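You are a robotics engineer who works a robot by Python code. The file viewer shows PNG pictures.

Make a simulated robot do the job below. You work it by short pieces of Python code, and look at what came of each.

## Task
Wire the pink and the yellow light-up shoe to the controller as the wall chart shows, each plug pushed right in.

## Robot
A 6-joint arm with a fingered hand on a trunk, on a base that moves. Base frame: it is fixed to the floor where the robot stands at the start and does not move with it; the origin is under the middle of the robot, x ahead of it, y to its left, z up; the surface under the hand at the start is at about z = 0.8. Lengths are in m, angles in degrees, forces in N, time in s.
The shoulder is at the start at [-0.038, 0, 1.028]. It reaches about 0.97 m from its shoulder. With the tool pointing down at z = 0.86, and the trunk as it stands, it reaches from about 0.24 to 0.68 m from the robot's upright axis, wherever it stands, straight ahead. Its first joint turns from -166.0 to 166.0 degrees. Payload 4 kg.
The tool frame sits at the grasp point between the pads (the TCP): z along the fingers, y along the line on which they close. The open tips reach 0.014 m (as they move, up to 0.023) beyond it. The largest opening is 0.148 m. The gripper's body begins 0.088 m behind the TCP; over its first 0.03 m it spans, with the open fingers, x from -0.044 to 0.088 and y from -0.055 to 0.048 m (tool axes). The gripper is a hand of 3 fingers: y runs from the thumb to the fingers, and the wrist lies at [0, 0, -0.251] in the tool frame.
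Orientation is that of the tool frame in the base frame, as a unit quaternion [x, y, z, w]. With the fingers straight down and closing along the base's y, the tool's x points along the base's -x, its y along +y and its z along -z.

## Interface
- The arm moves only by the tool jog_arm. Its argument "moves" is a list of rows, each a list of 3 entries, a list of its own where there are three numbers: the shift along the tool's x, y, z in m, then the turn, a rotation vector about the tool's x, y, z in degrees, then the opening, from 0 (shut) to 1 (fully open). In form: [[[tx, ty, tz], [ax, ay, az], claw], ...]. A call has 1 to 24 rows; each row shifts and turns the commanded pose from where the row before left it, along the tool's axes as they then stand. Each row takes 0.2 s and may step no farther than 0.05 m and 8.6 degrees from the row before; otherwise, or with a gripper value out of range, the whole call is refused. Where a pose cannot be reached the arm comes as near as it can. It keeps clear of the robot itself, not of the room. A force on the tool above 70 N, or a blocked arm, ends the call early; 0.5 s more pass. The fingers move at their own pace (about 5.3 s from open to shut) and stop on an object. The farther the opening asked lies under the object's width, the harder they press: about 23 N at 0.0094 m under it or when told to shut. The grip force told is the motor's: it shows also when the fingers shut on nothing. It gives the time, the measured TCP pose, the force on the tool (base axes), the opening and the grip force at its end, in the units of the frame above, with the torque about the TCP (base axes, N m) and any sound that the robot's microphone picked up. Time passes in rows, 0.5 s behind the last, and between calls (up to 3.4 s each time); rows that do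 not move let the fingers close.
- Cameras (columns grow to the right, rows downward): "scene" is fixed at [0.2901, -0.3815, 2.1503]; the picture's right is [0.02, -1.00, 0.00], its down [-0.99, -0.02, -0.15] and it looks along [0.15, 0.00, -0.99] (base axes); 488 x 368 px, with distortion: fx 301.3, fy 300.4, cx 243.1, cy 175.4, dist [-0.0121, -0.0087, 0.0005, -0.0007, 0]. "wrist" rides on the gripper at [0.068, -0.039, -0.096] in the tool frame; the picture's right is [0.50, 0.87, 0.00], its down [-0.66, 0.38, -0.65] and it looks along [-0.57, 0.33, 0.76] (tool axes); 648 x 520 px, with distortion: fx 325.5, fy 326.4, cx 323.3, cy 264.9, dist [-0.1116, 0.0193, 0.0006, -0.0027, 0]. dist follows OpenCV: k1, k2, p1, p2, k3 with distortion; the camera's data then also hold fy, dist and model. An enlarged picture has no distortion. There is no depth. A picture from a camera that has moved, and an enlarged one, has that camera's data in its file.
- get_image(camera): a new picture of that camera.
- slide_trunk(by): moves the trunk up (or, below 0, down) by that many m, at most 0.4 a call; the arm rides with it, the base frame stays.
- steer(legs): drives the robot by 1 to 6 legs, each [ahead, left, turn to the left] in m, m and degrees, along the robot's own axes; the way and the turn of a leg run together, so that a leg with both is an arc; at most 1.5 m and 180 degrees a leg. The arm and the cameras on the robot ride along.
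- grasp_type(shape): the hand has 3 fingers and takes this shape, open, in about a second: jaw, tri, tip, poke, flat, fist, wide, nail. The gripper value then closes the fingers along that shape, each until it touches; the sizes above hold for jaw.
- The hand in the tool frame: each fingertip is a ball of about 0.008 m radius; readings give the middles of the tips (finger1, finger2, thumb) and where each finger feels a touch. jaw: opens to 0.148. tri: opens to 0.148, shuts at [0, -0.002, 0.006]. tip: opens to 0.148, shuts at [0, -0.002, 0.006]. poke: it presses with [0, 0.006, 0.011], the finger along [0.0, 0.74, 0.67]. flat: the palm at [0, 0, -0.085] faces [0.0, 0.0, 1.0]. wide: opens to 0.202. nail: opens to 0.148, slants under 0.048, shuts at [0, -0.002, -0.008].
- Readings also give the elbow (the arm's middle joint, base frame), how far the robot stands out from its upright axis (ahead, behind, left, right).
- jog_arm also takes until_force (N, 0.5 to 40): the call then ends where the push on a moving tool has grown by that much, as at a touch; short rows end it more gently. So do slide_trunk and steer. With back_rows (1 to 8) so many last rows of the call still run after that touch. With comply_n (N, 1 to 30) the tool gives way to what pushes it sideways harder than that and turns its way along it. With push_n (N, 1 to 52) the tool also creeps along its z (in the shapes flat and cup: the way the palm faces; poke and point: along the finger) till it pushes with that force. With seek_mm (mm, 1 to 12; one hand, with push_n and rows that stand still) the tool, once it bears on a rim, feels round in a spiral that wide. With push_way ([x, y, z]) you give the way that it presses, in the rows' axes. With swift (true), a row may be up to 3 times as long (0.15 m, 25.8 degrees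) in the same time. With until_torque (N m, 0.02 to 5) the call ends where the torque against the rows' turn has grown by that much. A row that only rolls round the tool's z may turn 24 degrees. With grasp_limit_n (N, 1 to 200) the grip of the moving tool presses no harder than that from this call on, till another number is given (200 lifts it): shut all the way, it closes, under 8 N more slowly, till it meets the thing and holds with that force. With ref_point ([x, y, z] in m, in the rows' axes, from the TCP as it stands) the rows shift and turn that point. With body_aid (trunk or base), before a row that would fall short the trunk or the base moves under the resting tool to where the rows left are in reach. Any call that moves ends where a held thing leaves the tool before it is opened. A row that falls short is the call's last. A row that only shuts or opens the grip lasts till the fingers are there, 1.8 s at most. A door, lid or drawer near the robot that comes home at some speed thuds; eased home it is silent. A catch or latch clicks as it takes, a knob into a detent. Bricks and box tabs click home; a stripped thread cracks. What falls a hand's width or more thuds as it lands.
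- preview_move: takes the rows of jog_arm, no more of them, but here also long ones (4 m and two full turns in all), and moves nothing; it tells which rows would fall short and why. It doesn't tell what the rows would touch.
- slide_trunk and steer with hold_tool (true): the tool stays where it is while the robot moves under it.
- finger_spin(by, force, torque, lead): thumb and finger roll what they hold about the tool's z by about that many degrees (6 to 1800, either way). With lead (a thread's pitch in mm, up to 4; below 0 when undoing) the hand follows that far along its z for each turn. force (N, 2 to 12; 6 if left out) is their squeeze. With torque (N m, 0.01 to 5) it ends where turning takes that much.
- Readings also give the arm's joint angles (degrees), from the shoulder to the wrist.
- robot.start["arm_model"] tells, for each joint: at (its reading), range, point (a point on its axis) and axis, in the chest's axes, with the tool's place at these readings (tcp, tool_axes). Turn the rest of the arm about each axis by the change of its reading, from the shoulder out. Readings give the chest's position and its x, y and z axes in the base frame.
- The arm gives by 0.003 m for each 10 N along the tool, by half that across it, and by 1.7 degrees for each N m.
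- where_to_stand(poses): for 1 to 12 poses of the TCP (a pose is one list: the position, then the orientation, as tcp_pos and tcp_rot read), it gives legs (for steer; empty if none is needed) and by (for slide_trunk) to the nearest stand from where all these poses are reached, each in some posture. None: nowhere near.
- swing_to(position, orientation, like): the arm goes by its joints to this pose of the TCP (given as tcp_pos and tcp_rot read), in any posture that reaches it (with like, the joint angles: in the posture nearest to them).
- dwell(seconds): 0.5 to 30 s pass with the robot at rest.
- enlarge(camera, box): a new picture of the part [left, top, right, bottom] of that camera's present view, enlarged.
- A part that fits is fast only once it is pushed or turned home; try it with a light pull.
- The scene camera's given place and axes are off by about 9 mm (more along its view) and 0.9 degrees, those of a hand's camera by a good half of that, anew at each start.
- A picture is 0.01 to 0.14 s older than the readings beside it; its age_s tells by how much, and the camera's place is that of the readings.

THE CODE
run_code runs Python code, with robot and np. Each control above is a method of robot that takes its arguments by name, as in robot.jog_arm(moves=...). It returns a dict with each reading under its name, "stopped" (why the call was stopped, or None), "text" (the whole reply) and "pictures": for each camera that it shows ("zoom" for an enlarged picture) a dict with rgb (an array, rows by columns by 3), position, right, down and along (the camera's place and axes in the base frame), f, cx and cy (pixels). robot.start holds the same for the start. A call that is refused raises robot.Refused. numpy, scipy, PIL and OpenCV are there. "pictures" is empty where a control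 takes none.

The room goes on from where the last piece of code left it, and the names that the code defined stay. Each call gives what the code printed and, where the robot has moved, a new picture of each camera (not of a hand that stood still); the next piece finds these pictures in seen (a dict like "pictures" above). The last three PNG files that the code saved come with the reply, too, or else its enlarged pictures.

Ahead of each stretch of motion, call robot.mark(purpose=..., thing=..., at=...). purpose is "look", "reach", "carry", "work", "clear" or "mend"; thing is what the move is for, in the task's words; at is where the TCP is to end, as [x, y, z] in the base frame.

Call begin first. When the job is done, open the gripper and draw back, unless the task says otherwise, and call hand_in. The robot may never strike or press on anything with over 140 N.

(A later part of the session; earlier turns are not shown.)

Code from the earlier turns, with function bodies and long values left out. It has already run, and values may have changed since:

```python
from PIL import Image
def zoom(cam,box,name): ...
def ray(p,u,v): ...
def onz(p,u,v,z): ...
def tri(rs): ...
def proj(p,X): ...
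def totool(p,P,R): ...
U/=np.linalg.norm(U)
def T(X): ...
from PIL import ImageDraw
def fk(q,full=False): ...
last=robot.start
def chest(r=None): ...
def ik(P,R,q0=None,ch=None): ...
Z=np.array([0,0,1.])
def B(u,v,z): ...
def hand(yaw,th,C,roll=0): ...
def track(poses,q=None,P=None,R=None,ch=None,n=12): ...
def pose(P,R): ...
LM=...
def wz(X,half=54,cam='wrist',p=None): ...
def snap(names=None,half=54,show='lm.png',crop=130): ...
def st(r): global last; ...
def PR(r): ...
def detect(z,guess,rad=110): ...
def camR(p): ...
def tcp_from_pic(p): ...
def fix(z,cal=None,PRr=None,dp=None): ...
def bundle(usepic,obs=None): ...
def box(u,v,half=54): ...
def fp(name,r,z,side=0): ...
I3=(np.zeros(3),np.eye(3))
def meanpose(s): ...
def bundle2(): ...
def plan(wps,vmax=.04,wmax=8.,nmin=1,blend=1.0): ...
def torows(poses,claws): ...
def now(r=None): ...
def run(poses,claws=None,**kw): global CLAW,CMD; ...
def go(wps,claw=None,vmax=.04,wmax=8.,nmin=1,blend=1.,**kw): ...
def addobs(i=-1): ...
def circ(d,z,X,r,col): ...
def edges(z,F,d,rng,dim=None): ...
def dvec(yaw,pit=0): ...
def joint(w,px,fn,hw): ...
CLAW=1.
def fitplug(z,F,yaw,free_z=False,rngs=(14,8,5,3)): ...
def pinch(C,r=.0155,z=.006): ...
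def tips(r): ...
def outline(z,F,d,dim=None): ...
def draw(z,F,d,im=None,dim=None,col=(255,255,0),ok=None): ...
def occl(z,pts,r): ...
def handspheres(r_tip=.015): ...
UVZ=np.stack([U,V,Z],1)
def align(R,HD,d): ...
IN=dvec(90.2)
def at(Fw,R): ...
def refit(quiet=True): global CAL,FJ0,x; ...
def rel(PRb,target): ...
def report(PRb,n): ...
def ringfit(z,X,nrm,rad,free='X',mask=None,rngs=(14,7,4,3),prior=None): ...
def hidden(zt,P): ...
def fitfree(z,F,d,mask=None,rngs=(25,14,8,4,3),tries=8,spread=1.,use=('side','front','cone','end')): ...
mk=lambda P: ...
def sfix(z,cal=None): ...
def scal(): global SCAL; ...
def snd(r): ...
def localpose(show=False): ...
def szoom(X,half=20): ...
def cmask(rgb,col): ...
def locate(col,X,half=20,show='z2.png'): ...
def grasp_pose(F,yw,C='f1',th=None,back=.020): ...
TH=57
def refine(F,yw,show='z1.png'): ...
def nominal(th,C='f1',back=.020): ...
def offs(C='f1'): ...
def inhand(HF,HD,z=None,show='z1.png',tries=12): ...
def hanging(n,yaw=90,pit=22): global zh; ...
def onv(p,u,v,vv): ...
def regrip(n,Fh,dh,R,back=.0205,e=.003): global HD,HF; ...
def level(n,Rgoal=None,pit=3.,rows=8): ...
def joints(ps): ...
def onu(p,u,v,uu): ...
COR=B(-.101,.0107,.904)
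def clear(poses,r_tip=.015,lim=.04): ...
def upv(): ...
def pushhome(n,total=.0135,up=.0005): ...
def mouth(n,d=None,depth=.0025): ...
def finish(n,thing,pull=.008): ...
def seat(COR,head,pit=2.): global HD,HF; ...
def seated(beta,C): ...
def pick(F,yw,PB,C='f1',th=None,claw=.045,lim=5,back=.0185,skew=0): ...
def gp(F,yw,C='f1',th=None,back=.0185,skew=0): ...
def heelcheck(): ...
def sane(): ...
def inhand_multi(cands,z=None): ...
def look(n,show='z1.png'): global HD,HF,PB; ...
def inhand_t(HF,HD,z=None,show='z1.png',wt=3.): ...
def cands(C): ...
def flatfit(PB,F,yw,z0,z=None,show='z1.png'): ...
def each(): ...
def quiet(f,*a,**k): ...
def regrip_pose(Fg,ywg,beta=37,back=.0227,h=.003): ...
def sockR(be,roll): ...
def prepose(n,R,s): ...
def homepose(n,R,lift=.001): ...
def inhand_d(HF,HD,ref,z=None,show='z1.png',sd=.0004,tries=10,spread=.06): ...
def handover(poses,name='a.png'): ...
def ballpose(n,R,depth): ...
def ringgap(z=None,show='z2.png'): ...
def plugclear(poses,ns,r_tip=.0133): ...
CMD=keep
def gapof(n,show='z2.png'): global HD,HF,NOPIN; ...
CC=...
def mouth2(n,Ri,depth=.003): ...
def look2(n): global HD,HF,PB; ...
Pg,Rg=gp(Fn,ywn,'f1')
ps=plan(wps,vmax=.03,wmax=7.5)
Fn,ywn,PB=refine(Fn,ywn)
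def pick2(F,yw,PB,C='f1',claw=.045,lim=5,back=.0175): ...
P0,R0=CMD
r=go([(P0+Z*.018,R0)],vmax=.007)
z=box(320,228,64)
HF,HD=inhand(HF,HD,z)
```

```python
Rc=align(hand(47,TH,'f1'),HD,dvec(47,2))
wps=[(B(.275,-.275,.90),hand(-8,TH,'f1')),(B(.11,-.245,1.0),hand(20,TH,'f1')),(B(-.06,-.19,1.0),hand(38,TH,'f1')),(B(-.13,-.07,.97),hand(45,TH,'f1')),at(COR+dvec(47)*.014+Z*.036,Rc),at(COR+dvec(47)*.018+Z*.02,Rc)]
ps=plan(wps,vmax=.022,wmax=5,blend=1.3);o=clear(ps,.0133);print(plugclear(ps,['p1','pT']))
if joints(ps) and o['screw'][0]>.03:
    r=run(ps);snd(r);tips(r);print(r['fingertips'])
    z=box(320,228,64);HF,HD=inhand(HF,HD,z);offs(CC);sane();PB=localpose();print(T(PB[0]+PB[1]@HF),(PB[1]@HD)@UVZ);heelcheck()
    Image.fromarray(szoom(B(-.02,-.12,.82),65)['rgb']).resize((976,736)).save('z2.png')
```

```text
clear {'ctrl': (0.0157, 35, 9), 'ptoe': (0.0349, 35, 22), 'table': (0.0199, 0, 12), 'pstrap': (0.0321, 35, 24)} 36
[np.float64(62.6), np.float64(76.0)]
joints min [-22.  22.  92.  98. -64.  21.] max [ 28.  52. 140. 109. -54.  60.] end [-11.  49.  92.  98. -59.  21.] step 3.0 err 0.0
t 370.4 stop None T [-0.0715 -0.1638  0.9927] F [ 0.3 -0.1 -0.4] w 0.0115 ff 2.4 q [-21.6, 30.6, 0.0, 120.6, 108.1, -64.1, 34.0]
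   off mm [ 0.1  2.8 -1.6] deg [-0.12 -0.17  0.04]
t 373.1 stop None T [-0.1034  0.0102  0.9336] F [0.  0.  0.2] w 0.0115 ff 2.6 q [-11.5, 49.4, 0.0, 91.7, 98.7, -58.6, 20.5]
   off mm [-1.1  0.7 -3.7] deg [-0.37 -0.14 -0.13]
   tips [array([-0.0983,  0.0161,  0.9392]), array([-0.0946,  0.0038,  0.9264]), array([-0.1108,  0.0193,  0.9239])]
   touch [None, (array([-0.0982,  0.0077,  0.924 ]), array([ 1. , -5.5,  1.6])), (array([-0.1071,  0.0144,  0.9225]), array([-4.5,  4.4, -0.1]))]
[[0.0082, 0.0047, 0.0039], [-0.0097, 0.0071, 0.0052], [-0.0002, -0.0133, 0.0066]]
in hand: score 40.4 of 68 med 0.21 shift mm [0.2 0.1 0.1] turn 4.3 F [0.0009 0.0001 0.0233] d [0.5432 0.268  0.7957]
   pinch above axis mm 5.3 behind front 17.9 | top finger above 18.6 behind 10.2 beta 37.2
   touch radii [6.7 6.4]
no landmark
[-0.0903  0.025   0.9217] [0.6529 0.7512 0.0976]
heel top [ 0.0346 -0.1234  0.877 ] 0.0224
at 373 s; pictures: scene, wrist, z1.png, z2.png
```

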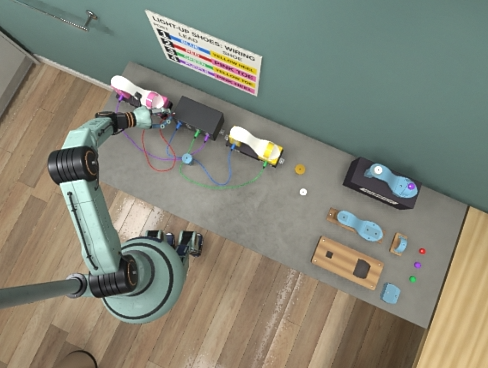

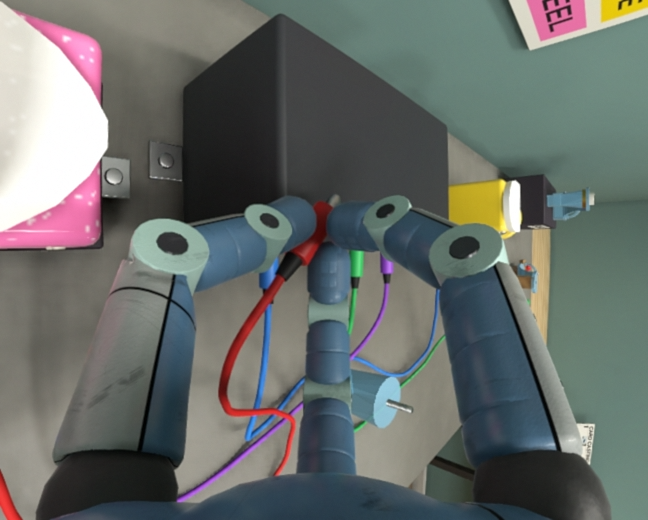

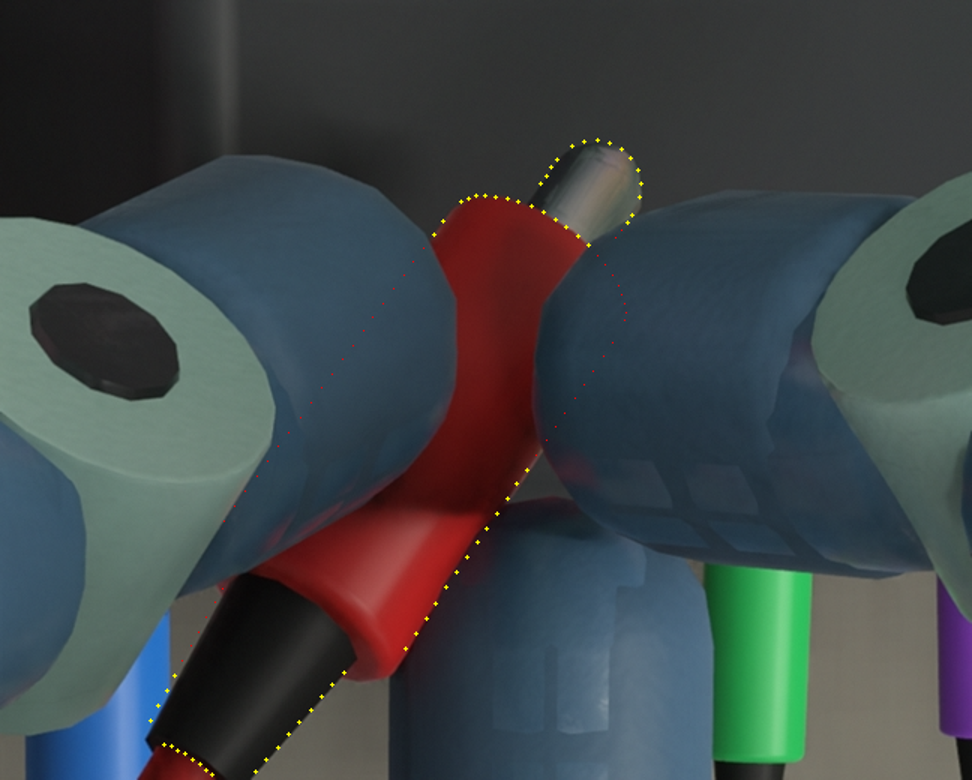

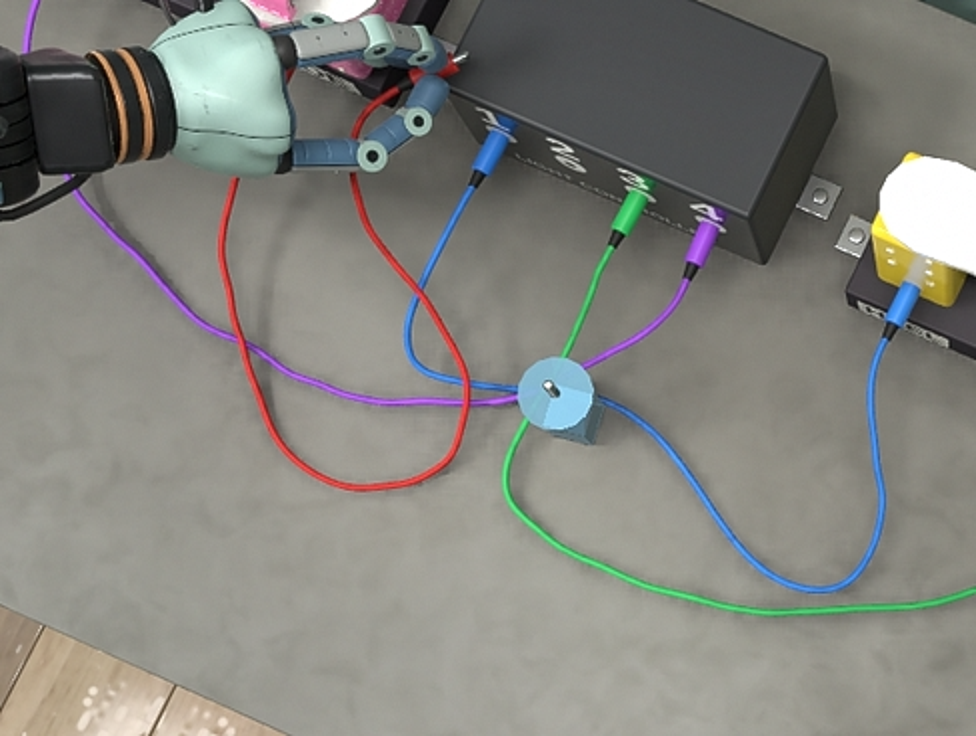

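```python
z=fix(box(310,215,100),PRr=PB);im=Image.fromarray(z['rgb']);im=im.point(lambda v:min(255,int(v*1.8))).resize((1296,1040));dr=ImageDraw.Draw(im)
for X in [COR+IN*s for s in np.arange(0,.06,.005)]+[COR+U*s for s in np.arange(0,.2,.01)]:
    p=proj(z,X)[0]*2+.5;dr.ellipse([p[0]-2,p[1]-2,p[0]+2,p[1]+2],fill=(255,255,0))
for n in('p1','p3','p4'):
    for p in proj(z,outline(z,LM[n]-IN*.0006,IN)[0])*2+.5:dr.ellipse([p[0]-1,p[1]-1,p[0]+1,p[1]+1],fill=(255,255,255))
im.save('a.png')
```

```text
at 373 s; pictures: a.png
```

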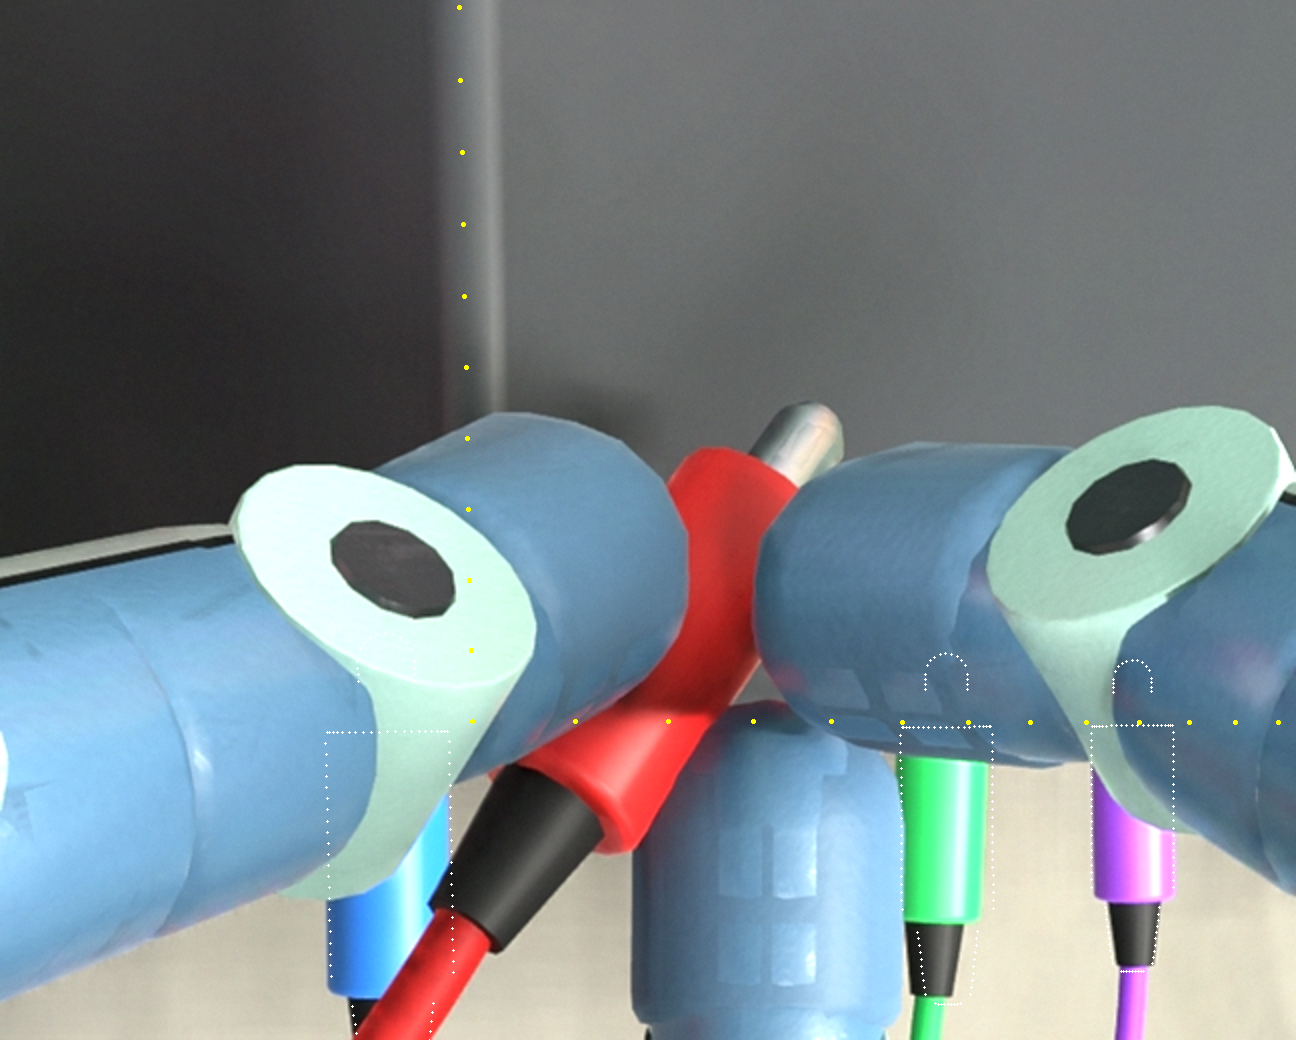

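```python
def seat2(COR,head,pit=2.):
    t=np.array(last['fingertips']);back=(HF-t[[1,2]].mean(0))@HD
    Rc=align(PB[1],HD,dvec(head,pit));Pc,Rcc=rel(PB,at(COR+dvec(head,pit)*(back-.0005)+Z*.006,Rc))
    robot.mark(purpose='work',thing='seat the plug deeper between the fingers',at=list(map(float,Pc-.008*Z)))
    r=run([(Pc+h*Z,Rcc) for h in(.008,.004,.001,-.001,-.0025,-.004,-.0055,-.007)],until_force=3.5);tips(r)
    if r['finger_force']<1.5:return r
    P0,R0=CMD;dn=list(map(float,R0.T@-Z))
    r=run([(P0-Z*h,R0) for h in(.001,.0015,.0025,.004,.0055,.006,.007,.008,.008)],[CLAW,CLAW,.065,.09,.09,.09,.115,.115,.115],push_n=4.5,push_way=dn);tips(r);print(r['fingertips'])
    t=[T(now()[0]+now()[1]@np.array(t))[2] for t in r['fingertips']]
    if (t[1]+t[2])/2<.9075:r=run([tuple(CMD)]*4,.02,grasp_limit_n=4);tips(r);print(r['fingertips'],(CMD[0]-Pc)[2])
    return r
r=seat2(COR,47)
z=box(325,224,64);HF,HD=inhand_multi(cands(CC)[1::3]+cands(CC)[3:6:2],z);sane();offs(CC);PB=localpose();each();print(T(PB[0]+PB[1]@HF),(PB[1]@HD)@UVZ)
```

```text
t 375.0 stop stopped in row 7: the force on the tool changed by as much as was asked; the commanded pose now lies on the row's line, as far along as the tool got T [-0.1028  0.0101  0.9234] F [-0.2 -0.7  1.9] w 0.0115 ff 3.4 q [-10.7, 49.7, 0.0, 90.2, 102.9, -56.4, 18.2]
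   off mm [-1.2  0.9  1.8] deg [-0.09  0.18 -0.01]
   tips [array([-0.0968,  0.0158,  0.9274]), array([-0.0951,  0.0036,  0.9168]), array([-0.1108,  0.0179,  0.9133])]
   touch [None, (array([-0.098 ,  0.008 ,  0.9125]), array([ 0.1, -5.9,  3.3])), (array([-0.1058,  0.0133,  0.9118]), array([-4.3,  5.3,  1.2]))]
t 377.3 stop None T [-0.1014  0.0111  0.9127] F [-0.2  0.2  0.4] w 0.0166 ff 0.2 q [-10.6, 50.8, 0.0, 89.9, 102.3, -56.2, 19.1]
   off mm [ 1.3  0.9 -1. ] deg [-0.06 -0.04  0.02]
   tips [array([-0.0918,  0.0203,  0.9227]), array([-0.0918,  0.0005,  0.9021]), array([-0.112 ,  0.0208,  0.9025])]
[[0.0137, 0.008, 0.0056], [-0.0148, 0.0077, 0.0061], [-0.0002, -0.0169, 0.0059]]
t 378.7 stop None T [-0.1019  0.011   0.9128] F [-1.4 -0.1  0.5] w 0.0088 ff 3.0 q [-10.6, 50.8, 0.0, 89.9, 102.3, -56.1, 19.1]
   off mm [-0.5 -0.1  0.1] deg [0.02 0.05 0.08]
   tips [array([-0.0962,  0.0157,  0.9177]), array([-0.0957,  0.0046,  0.9076]), array([-0.1076,  0.0173,  0.9055])]
   touch [None, (array([-0.0985,  0.007 ,  0.906 ]), array([ 0.5, -3.9,  0.7])), (array([-0.1032,  0.0157,  0.9064]), array([-0.5,  4.6,  1.1]))]
[[0.007, 0.0046, 0.0037], [-0.008, 0.0054, 0.0034], [-0.0005, -0.0104, 0.0051]] -0.014221472368421195
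in hand: score 11.8 of 63 med 0.07 shift mm [0.2 0.  0.1] turn 1.1 F [ 0.017  -0.0048 -0.0038] d [ 0.8594 -0.3557 -0.3673]
   touch radii [4.  8.5]
   pinch above axis mm -5.8 behind front 22.1 | top finger above 5.3 behind 14.7 beta 123.0
no landmark
   behind 14.7 radial 5.4 [-0.0962  0.0157  0.9177]
   behind 27.8 radial 3.2 [-0.0957  0.0046  0.9076]
   behind 16.4 radial 12.3 [-0.1076  0.0173  0.9055]
[-0.1082  0.0223  0.9253] [-0.5017  0.5411  0.6749]
at 379 s; pictures: scene, wrist, z1.png
```

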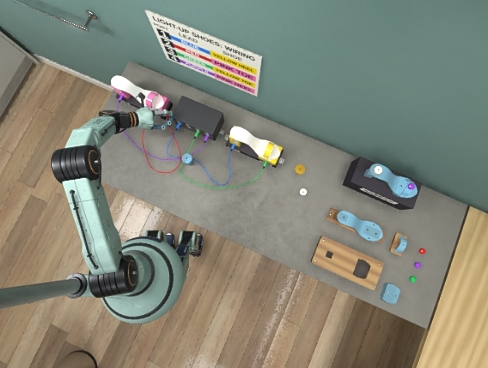

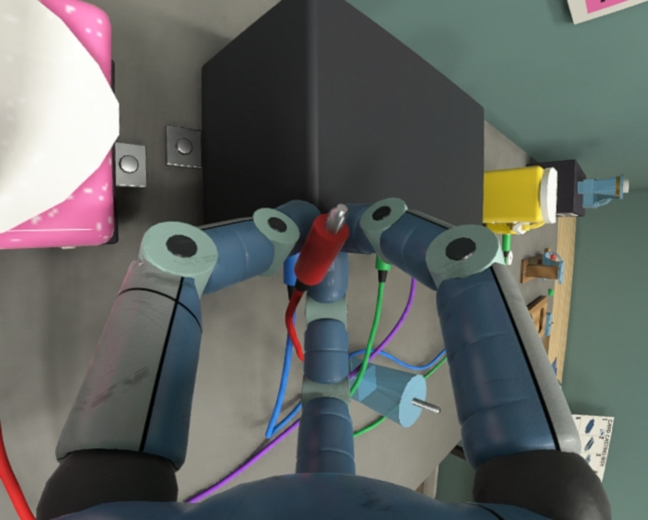

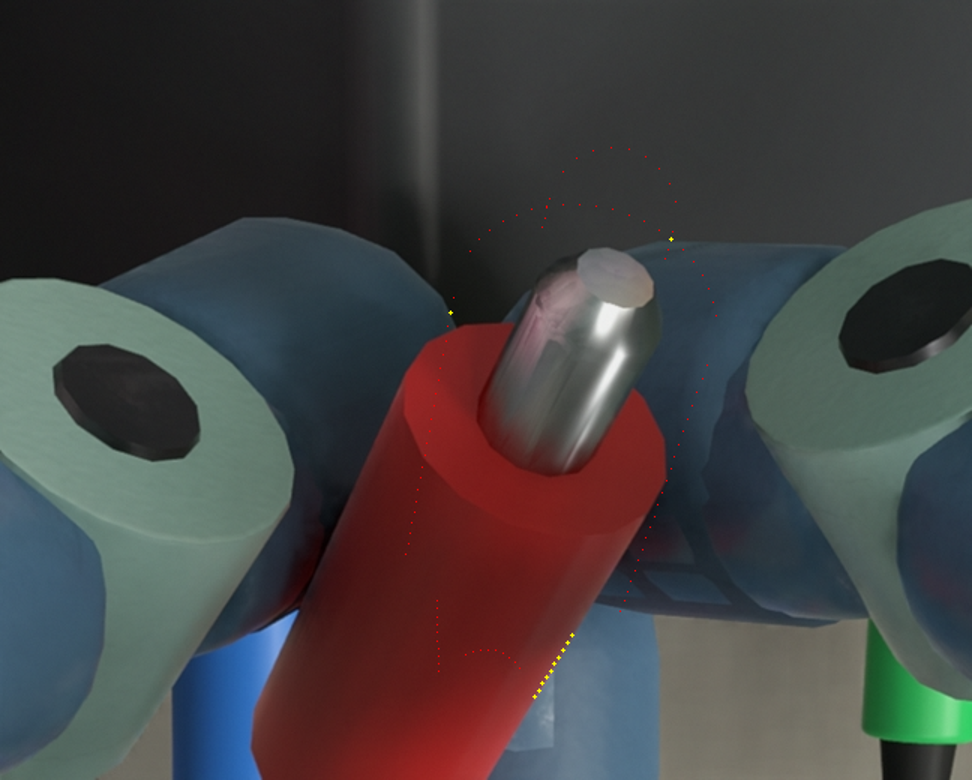

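```python
z=box(315,262,90);Image.fromarray(z['rgb']).point(lambda v:min(255,int(v*1.4))).resize((1296,1040)).save('a.png')
zs=szoom(COR-dvec(47)*.03,18);Image.fromarray(zs['rgb']).resize((1464,1104),Image.BICUBIC).save('b.png')
Image.fromarray(szoom(B(-.08,-.1,.84),45)['rgb']).resize((976,736)).save('c.png')
```

```text
at 379 s; pictures: a.png, b.png, c.png
```

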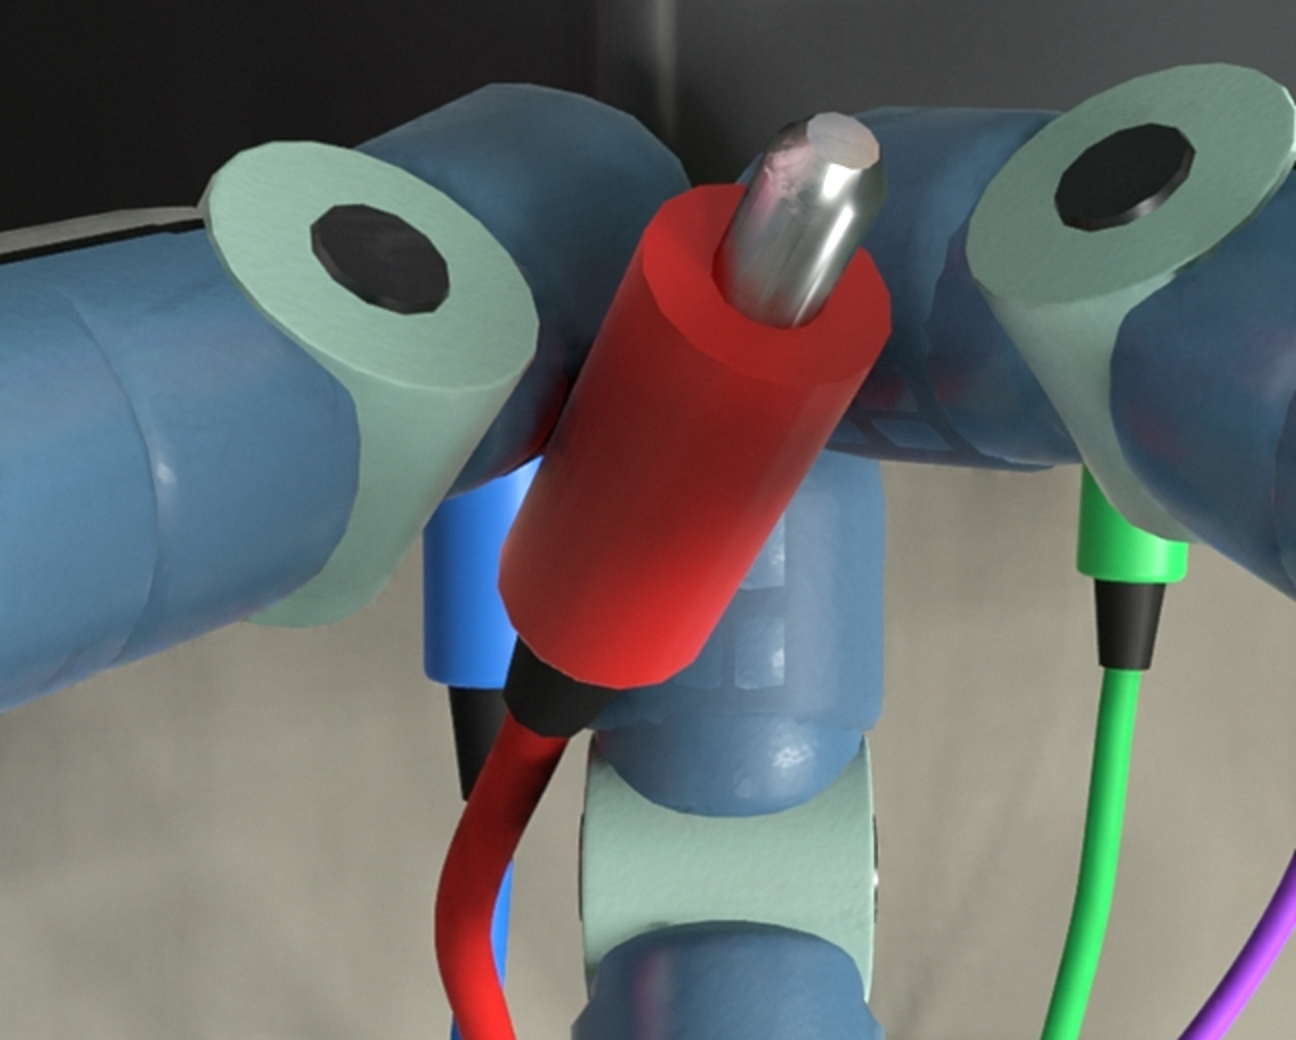

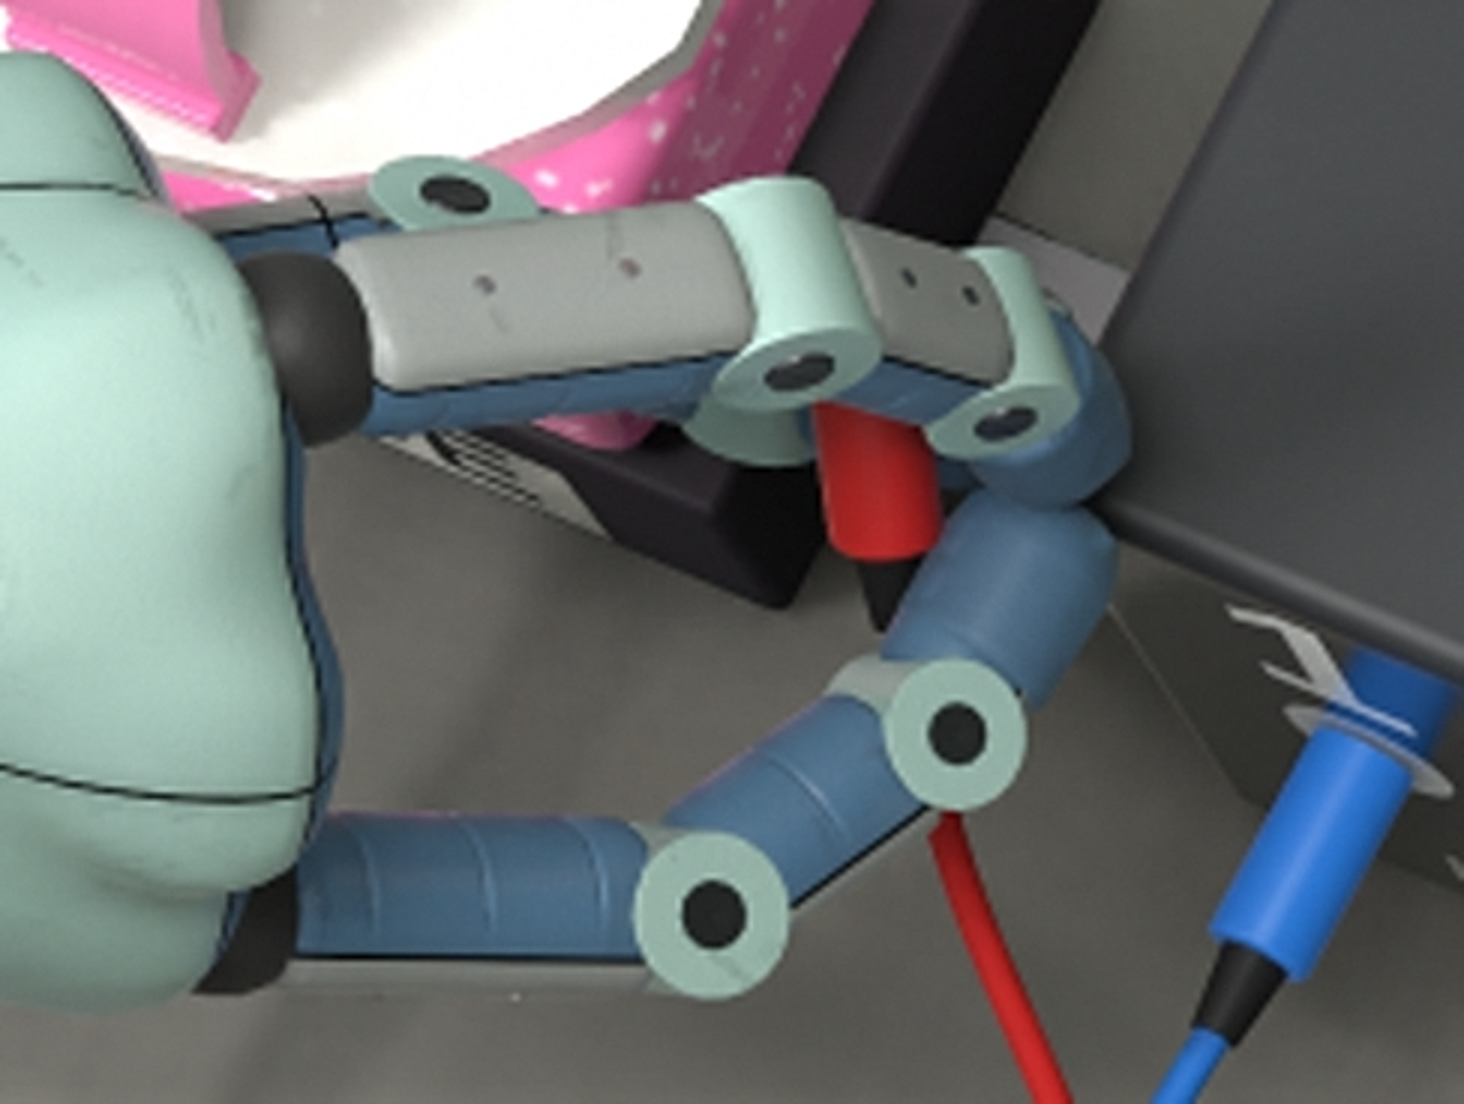

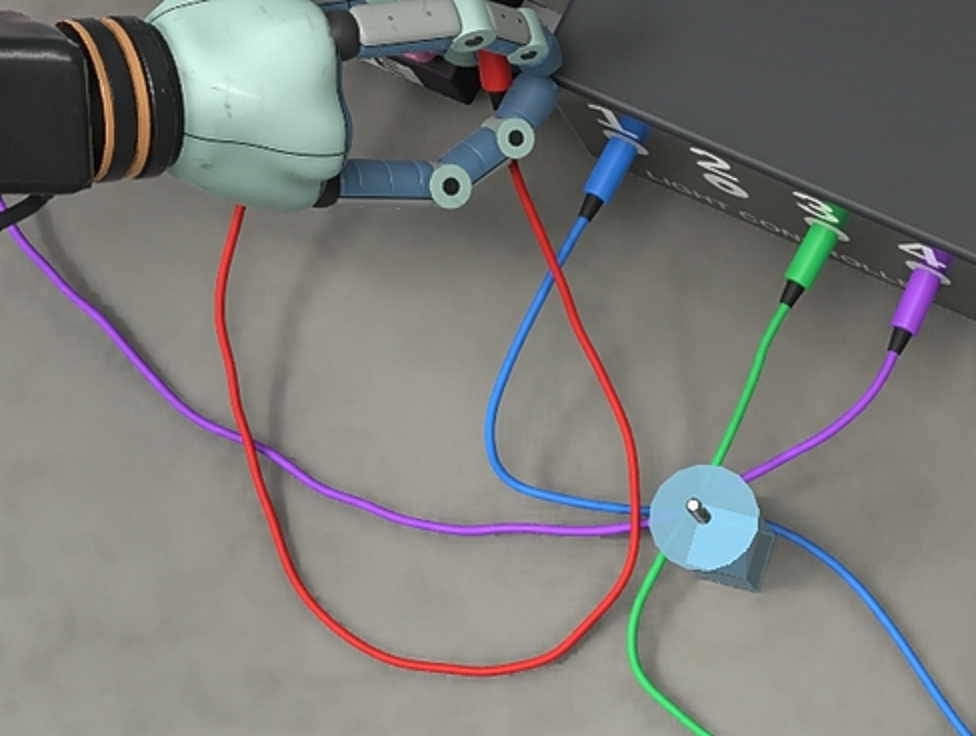

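```python
z=box(315,262,90);zt=fix(z,PRr=I3)
def ray(z,u,v):
    d=z['along']+z['right']*(u-z['cx'])/z['f']+z['down']*(v-z['cy'])/z['f'];return d
print(zt['f'])
f0=zt['position']+ray(zt,383,143)*(.012*zt['f']/131);b0=zt['position']+ray(zt,303,290)*(.012*zt['f']/110);d0=(f0-b0)/np.linalg.norm(f0-b0);print(np.linalg.norm(f0-b0))
hf,hd=inhand(f0,d0,z);print('front',T(PB[0]+PB[1]@hf),'rear',T(PB[0]+PB[1]@(hf-hd*.026)),'dir',(PB[1]@hd)@UVZ,'rear tool',hf-hd*.026)
zs=szoom(B(-.08,-.1,.84),45)
for nm,pts in dict(red=[(220,300),(235,410),(270,530),(400,665),(600,615),(635,530)],blue=[(530,320),(490,420),(510,485)],purple=[(100,325),(260,445),(400,520)],spot=[(370,230),(370,280)]).items():print(nm,[T(onz(zs,a/2,b/2,.804))[:2].round(3).tolist() for a,b in pts])
```

```text
1153.6
0.025770937200427425
in hand: score 24.9 of 56 med 0.32 shift mm [-0.6  0.4  0.3] turn 3.0 F [ 0.0142 -0.0056 -0.01  ] d [ 0.9674 -0.1715 -0.1865]
front [-0.1124  0.0171  0.9266] rear [-0.106   0.0003  0.9078] dir [-0.2467  0.6464  0.722 ] rear tool [-0.0109 -0.0012 -0.0051]
Traceback (most recent call last):
  File "code150", line 8, in <module>
    for nm,pts in dict(red=[(220,300),(235,410),(270,530),(400,665),(600,615),(635,530)],blue=[(530,320),(490,420),(510,485)],purple=[(100,325),(260,445),(400,520)],spot=[(370,230),(370,280)]).items():print(nm,[T(onz(zs,a/2,b/2,.804))[:2].round(3).tolist() for a,b in pts])
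                                                                                                                                                                                                                     ~~~^^^^^^^^^^^^^^^^^
  File "code5", line 14, in onz
    o,d=ray(p,u,v);return o+d*(z-o[2])/d[2]
    ^^^
ValueError: too many values to unpack (expected 2)
at 379 s; pictures: z1.png
```

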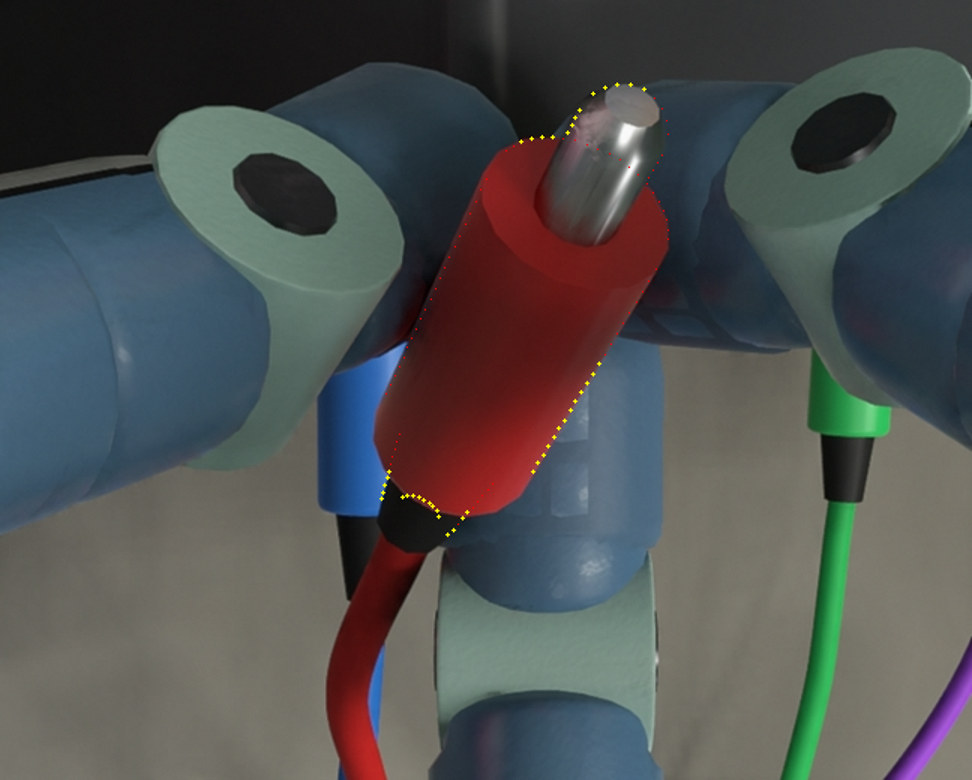

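```python
import linecache
L=linecache.getlines('code5');i0=[i for i,l in enumerate(L) if l.startswith('def ray')][0];i1=[i for i,l in enumerate(L) if i>i0 and not l.startswith(' ')][0];src=''.join(L[i0:i1]);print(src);exec(src)
for nm,pts in dict(red=[(220,300),(235,410),(270,530),(400,665),(600,615),(635,530)],blue=[(530,320),(490,420),(510,485)],purple=[(100,325),(260,445),(400,520)],spot=[(370,230),(370,280)]).items():print(nm,[T(onz(zs,a/2,b/2,.804))[:2].round(3).tolist() for a,b in pts])
for yw in(80,95,110,125):
  for (u_,v_) in((-.15,-.045),(-.145,-.06),(-.155,-.06)):
    p_=gp(B(u_,v_,.806),yw,'f1');o=quiet(clear,[p_],.02);print(yw,u_,v_,{k:o[k][0] for k in('heel','screw','pbase','ctrl','ptoe')},plugclear([p_],['p1','pT'],.02))
```

```text
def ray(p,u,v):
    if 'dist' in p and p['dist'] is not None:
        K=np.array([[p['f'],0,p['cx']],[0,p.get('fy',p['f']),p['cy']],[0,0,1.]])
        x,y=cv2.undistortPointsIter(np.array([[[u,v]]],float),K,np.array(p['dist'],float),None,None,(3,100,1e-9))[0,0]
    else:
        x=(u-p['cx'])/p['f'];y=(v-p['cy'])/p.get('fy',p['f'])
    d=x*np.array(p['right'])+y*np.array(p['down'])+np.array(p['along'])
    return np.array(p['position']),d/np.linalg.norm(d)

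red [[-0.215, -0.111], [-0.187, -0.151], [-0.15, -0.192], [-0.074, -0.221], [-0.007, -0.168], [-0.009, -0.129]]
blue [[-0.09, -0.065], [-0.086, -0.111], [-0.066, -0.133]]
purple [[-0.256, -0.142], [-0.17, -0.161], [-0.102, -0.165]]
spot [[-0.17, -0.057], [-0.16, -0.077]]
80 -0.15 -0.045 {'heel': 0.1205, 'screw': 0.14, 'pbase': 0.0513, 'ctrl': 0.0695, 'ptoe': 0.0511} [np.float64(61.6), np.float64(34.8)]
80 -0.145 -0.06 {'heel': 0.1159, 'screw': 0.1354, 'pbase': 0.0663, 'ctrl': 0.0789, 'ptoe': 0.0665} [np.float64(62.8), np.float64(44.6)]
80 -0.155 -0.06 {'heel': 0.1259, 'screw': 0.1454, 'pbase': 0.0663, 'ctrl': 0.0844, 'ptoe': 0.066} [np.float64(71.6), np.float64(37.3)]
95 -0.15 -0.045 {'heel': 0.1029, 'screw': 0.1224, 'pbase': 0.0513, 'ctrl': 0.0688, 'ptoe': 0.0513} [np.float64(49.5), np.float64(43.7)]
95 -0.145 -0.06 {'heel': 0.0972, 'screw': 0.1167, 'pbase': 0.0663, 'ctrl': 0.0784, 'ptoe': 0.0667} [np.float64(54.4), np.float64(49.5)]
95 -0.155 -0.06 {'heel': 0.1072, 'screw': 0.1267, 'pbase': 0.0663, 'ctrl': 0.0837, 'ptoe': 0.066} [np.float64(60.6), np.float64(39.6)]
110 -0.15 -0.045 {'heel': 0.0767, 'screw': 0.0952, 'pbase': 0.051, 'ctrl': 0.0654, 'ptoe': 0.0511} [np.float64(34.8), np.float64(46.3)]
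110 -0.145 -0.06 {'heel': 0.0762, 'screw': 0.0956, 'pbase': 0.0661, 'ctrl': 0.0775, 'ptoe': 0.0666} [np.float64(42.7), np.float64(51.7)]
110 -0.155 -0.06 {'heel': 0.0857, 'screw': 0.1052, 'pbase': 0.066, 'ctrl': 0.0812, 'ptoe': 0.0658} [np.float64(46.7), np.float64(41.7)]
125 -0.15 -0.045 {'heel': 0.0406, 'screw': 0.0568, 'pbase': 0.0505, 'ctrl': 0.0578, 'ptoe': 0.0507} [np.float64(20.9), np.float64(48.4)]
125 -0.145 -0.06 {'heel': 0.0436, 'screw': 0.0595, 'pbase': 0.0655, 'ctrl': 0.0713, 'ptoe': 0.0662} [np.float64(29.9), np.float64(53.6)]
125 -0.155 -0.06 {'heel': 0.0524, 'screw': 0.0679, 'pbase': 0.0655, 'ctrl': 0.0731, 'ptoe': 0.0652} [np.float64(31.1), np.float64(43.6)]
at 379 s; pictures: none, as the robot has not moved
```

```python
P0,R0=CMD;Rl=hand(66,24,'f1');Pl=B(-.152,-.062,.823)
wps=[(P0-dvec(47)*.005+Z*.004,hand(46,52,'f1')),(P0-dvec(47)*.025+Z*.002,hand(52,32,'f1')),(B(-.145,-.05,.87),hand(62,24,'f1')),(Pl,Rl)]
ps=plan(wps,vmax=.008,wmax=3.2);o=clear(ps,.01);pc=plugclear(ps,['p1','pT'],.01);print(pc)
if joints(ps) and min(pc)>10 and min(o[k][0] for k in('ptoe','pstrap','pbase'))>.008 and o['table'][0]>.002:
    robot.mark(purpose='mend',thing='red plug that tipped in the fingers',at=list(map(float,Pl)))
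    r=run(ps);snd(r);tips(r);PB=now()
    Image.fromarray(box(315,262,90)['rgb']).point(lambda v:min(255,int(v*1.4))).resize((972,780)).save('a.png')
    Image.fromarray(szoom(B(-.1,-.1,.84),45)['rgb']).resize((976,736)).save('c.png')
```

```text
clear {'ctrl': (-0.0026, 0, 9), 'ptoe': (0.0165, 0, 23), 'table': (0.0079, 24, 9), 'pstrap': (0.0279, 0, 25)} 25
[np.float64(43.0), np.float64(3.0)]
joints min [-10.  42.  90. 103. -56. -19.] max [ -5.  50. 100. 130. -23.  18.] end [ -7.  47. 100. 120. -23. -11.] step 5.0 err 0.0
at 379 s; pictures: none, as the robot has not moved
```

```python
Pl=B(-.137,-.06,.821)
wps=[(P0-dvec(47)*.005+Z*.004,hand(46,52,'f1')),(P0-dvec(55)*.025+Z*.002,hand(52,32,'f1')),(B(-.132,-.05,.87),hand(62,24,'f1')),(Pl,Rl)]
ps=plan(wps,vmax=.008,wmax=3.2);o=clear(ps,.01);pc=plugclear(ps,['p1','pT'],.01);print(pc)
if joints(ps) and min(pc)>10 and min(o[k][0] for k in('ptoe','pstrap','pbase'))>.008 and o['table'][0]>.002:
    robot.mark(purpose='mend',thing='red plug that tipped in the fingers',at=list(map(float,Pl)))
    r=run(ps);snd(r);tips(r);PB=now()
    Image.fromarray(box(315,262,90)['rgb']).point(lambda v:min(255,int(v*1.4))).resize((972,780)).save('a.png')
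    Image.fromarray(szoom(B(-.1,-.1,.84),45)['rgb']).resize((976,736)).save('c.png')
```

```text
clear {'ctrl': (-0.0026, 0, 9), 'ptoe': (0.0164, 0, 23), 'table': (0.0059, 24, 9), 'pstrap': (0.0265, 22, 119)} 25
[np.float64(39.6), np.float64(9.8)]
joints min [-10.  42.  90. 103. -56. -19.] max [ -5.  50. 101. 129. -22.  18.] end [ -5.  47. 101. 117. -22.  -9.] step 5.0 err 0.0
at 379 s; pictures: none, as the robot has not moved
```

```python
robot.mark(purpose='mend',thing='red plug that tipped in the fingers',at=list(map(float,Pl)))
r=run(ps[:22]+ps[23:]);snd(r);tips(r);PB=now()
Image.fromarray(box(315,262,90)['rgb']).point(lambda v:min(255,int(v*1.4))).resize((972,780)).save('a.png')
Image.fromarray(szoom(B(-.1,-.1,.84),45)['rgb']).resize((976,736)).save('c.png')
```

```text
t 384.0 stop None T [-0.1388 -0.0617  0.822 ] F [-0.2  1.  -0.9] w 0.0033 ff 0.9 q [-5.5, 47.1, 0.0, 101.5, 117.7, -22.1, -9.6]
   off mm [-1.7 -1.9  0.5] deg [-0.24 -0.19  0.01]
   tips [array([-0.1342, -0.0529,  0.8195]), array([-0.1323, -0.0664,  0.8141]), array([-0.1475, -0.0607,  0.8149])]
at 384 s; pictures: scene, wrist, a.png, c.png
```

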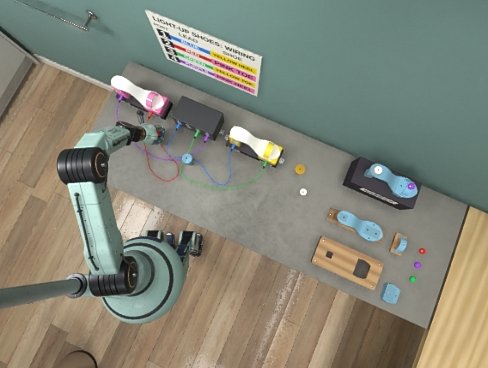

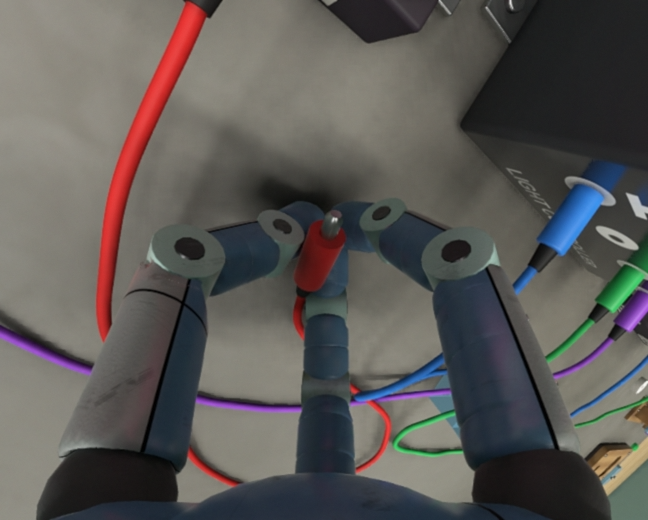

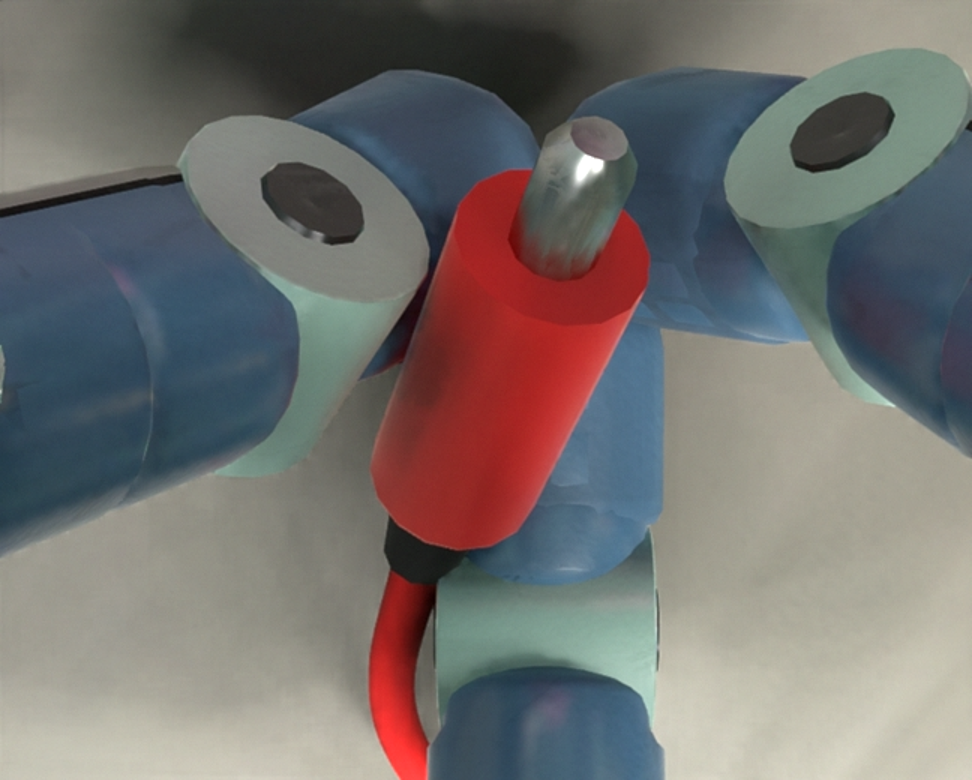

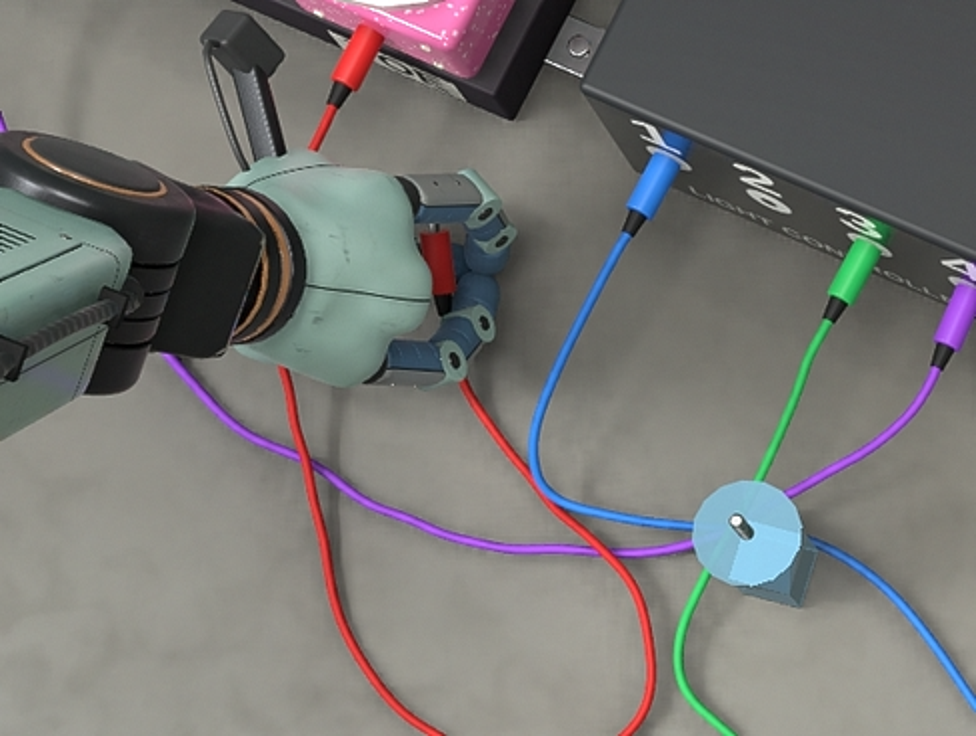

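```python
P0,R0=CMD
r=run([(P0-Z*.002,R0),(P0-Z*.003+U*.001,R0),(P0-Z*.003+U*.003,R0),(P0-Z*.003+U*.004,R0)],[.02,.08,.13,.18]);snd(r);tips(r);PB=now()
Image.fromarray(box(315,235,90)['rgb']).point(lambda v:min(255,int(v*1.4))).resize((972,780)).save('a.png')
Image.fromarray(szoom(B(-.14,-.07,.81),20)['rgb']).resize((976,736)).save('c.png')
```

```text
t 385.3 stop None T [-0.1337 -0.0616  0.8195] F [0.6 0.2 2.6] w 0.0285 ff 0.1 q [-5.0, 47.2, 0.0, 101.9, 116.4, -21.5, -8.6]
   off mm [-1.  -1.7  1. ] deg [-0.18 -0.05 -0.05]
   tips [array([-0.1249, -0.0417,  0.8221]), array([-0.1211, -0.0753,  0.8094]), array([-0.1551, -0.0615,  0.8104])]
   touch [None, (array([-0.1242, -0.0732,  0.7994]), array([-1.2, -4.9,  9.4])), (array([-0.1545, -0.0623,  0.8013]), array([-4. , -1.3,  8.1]))]
at 387 s; pictures: scene, wrist, a.png, c.png
```

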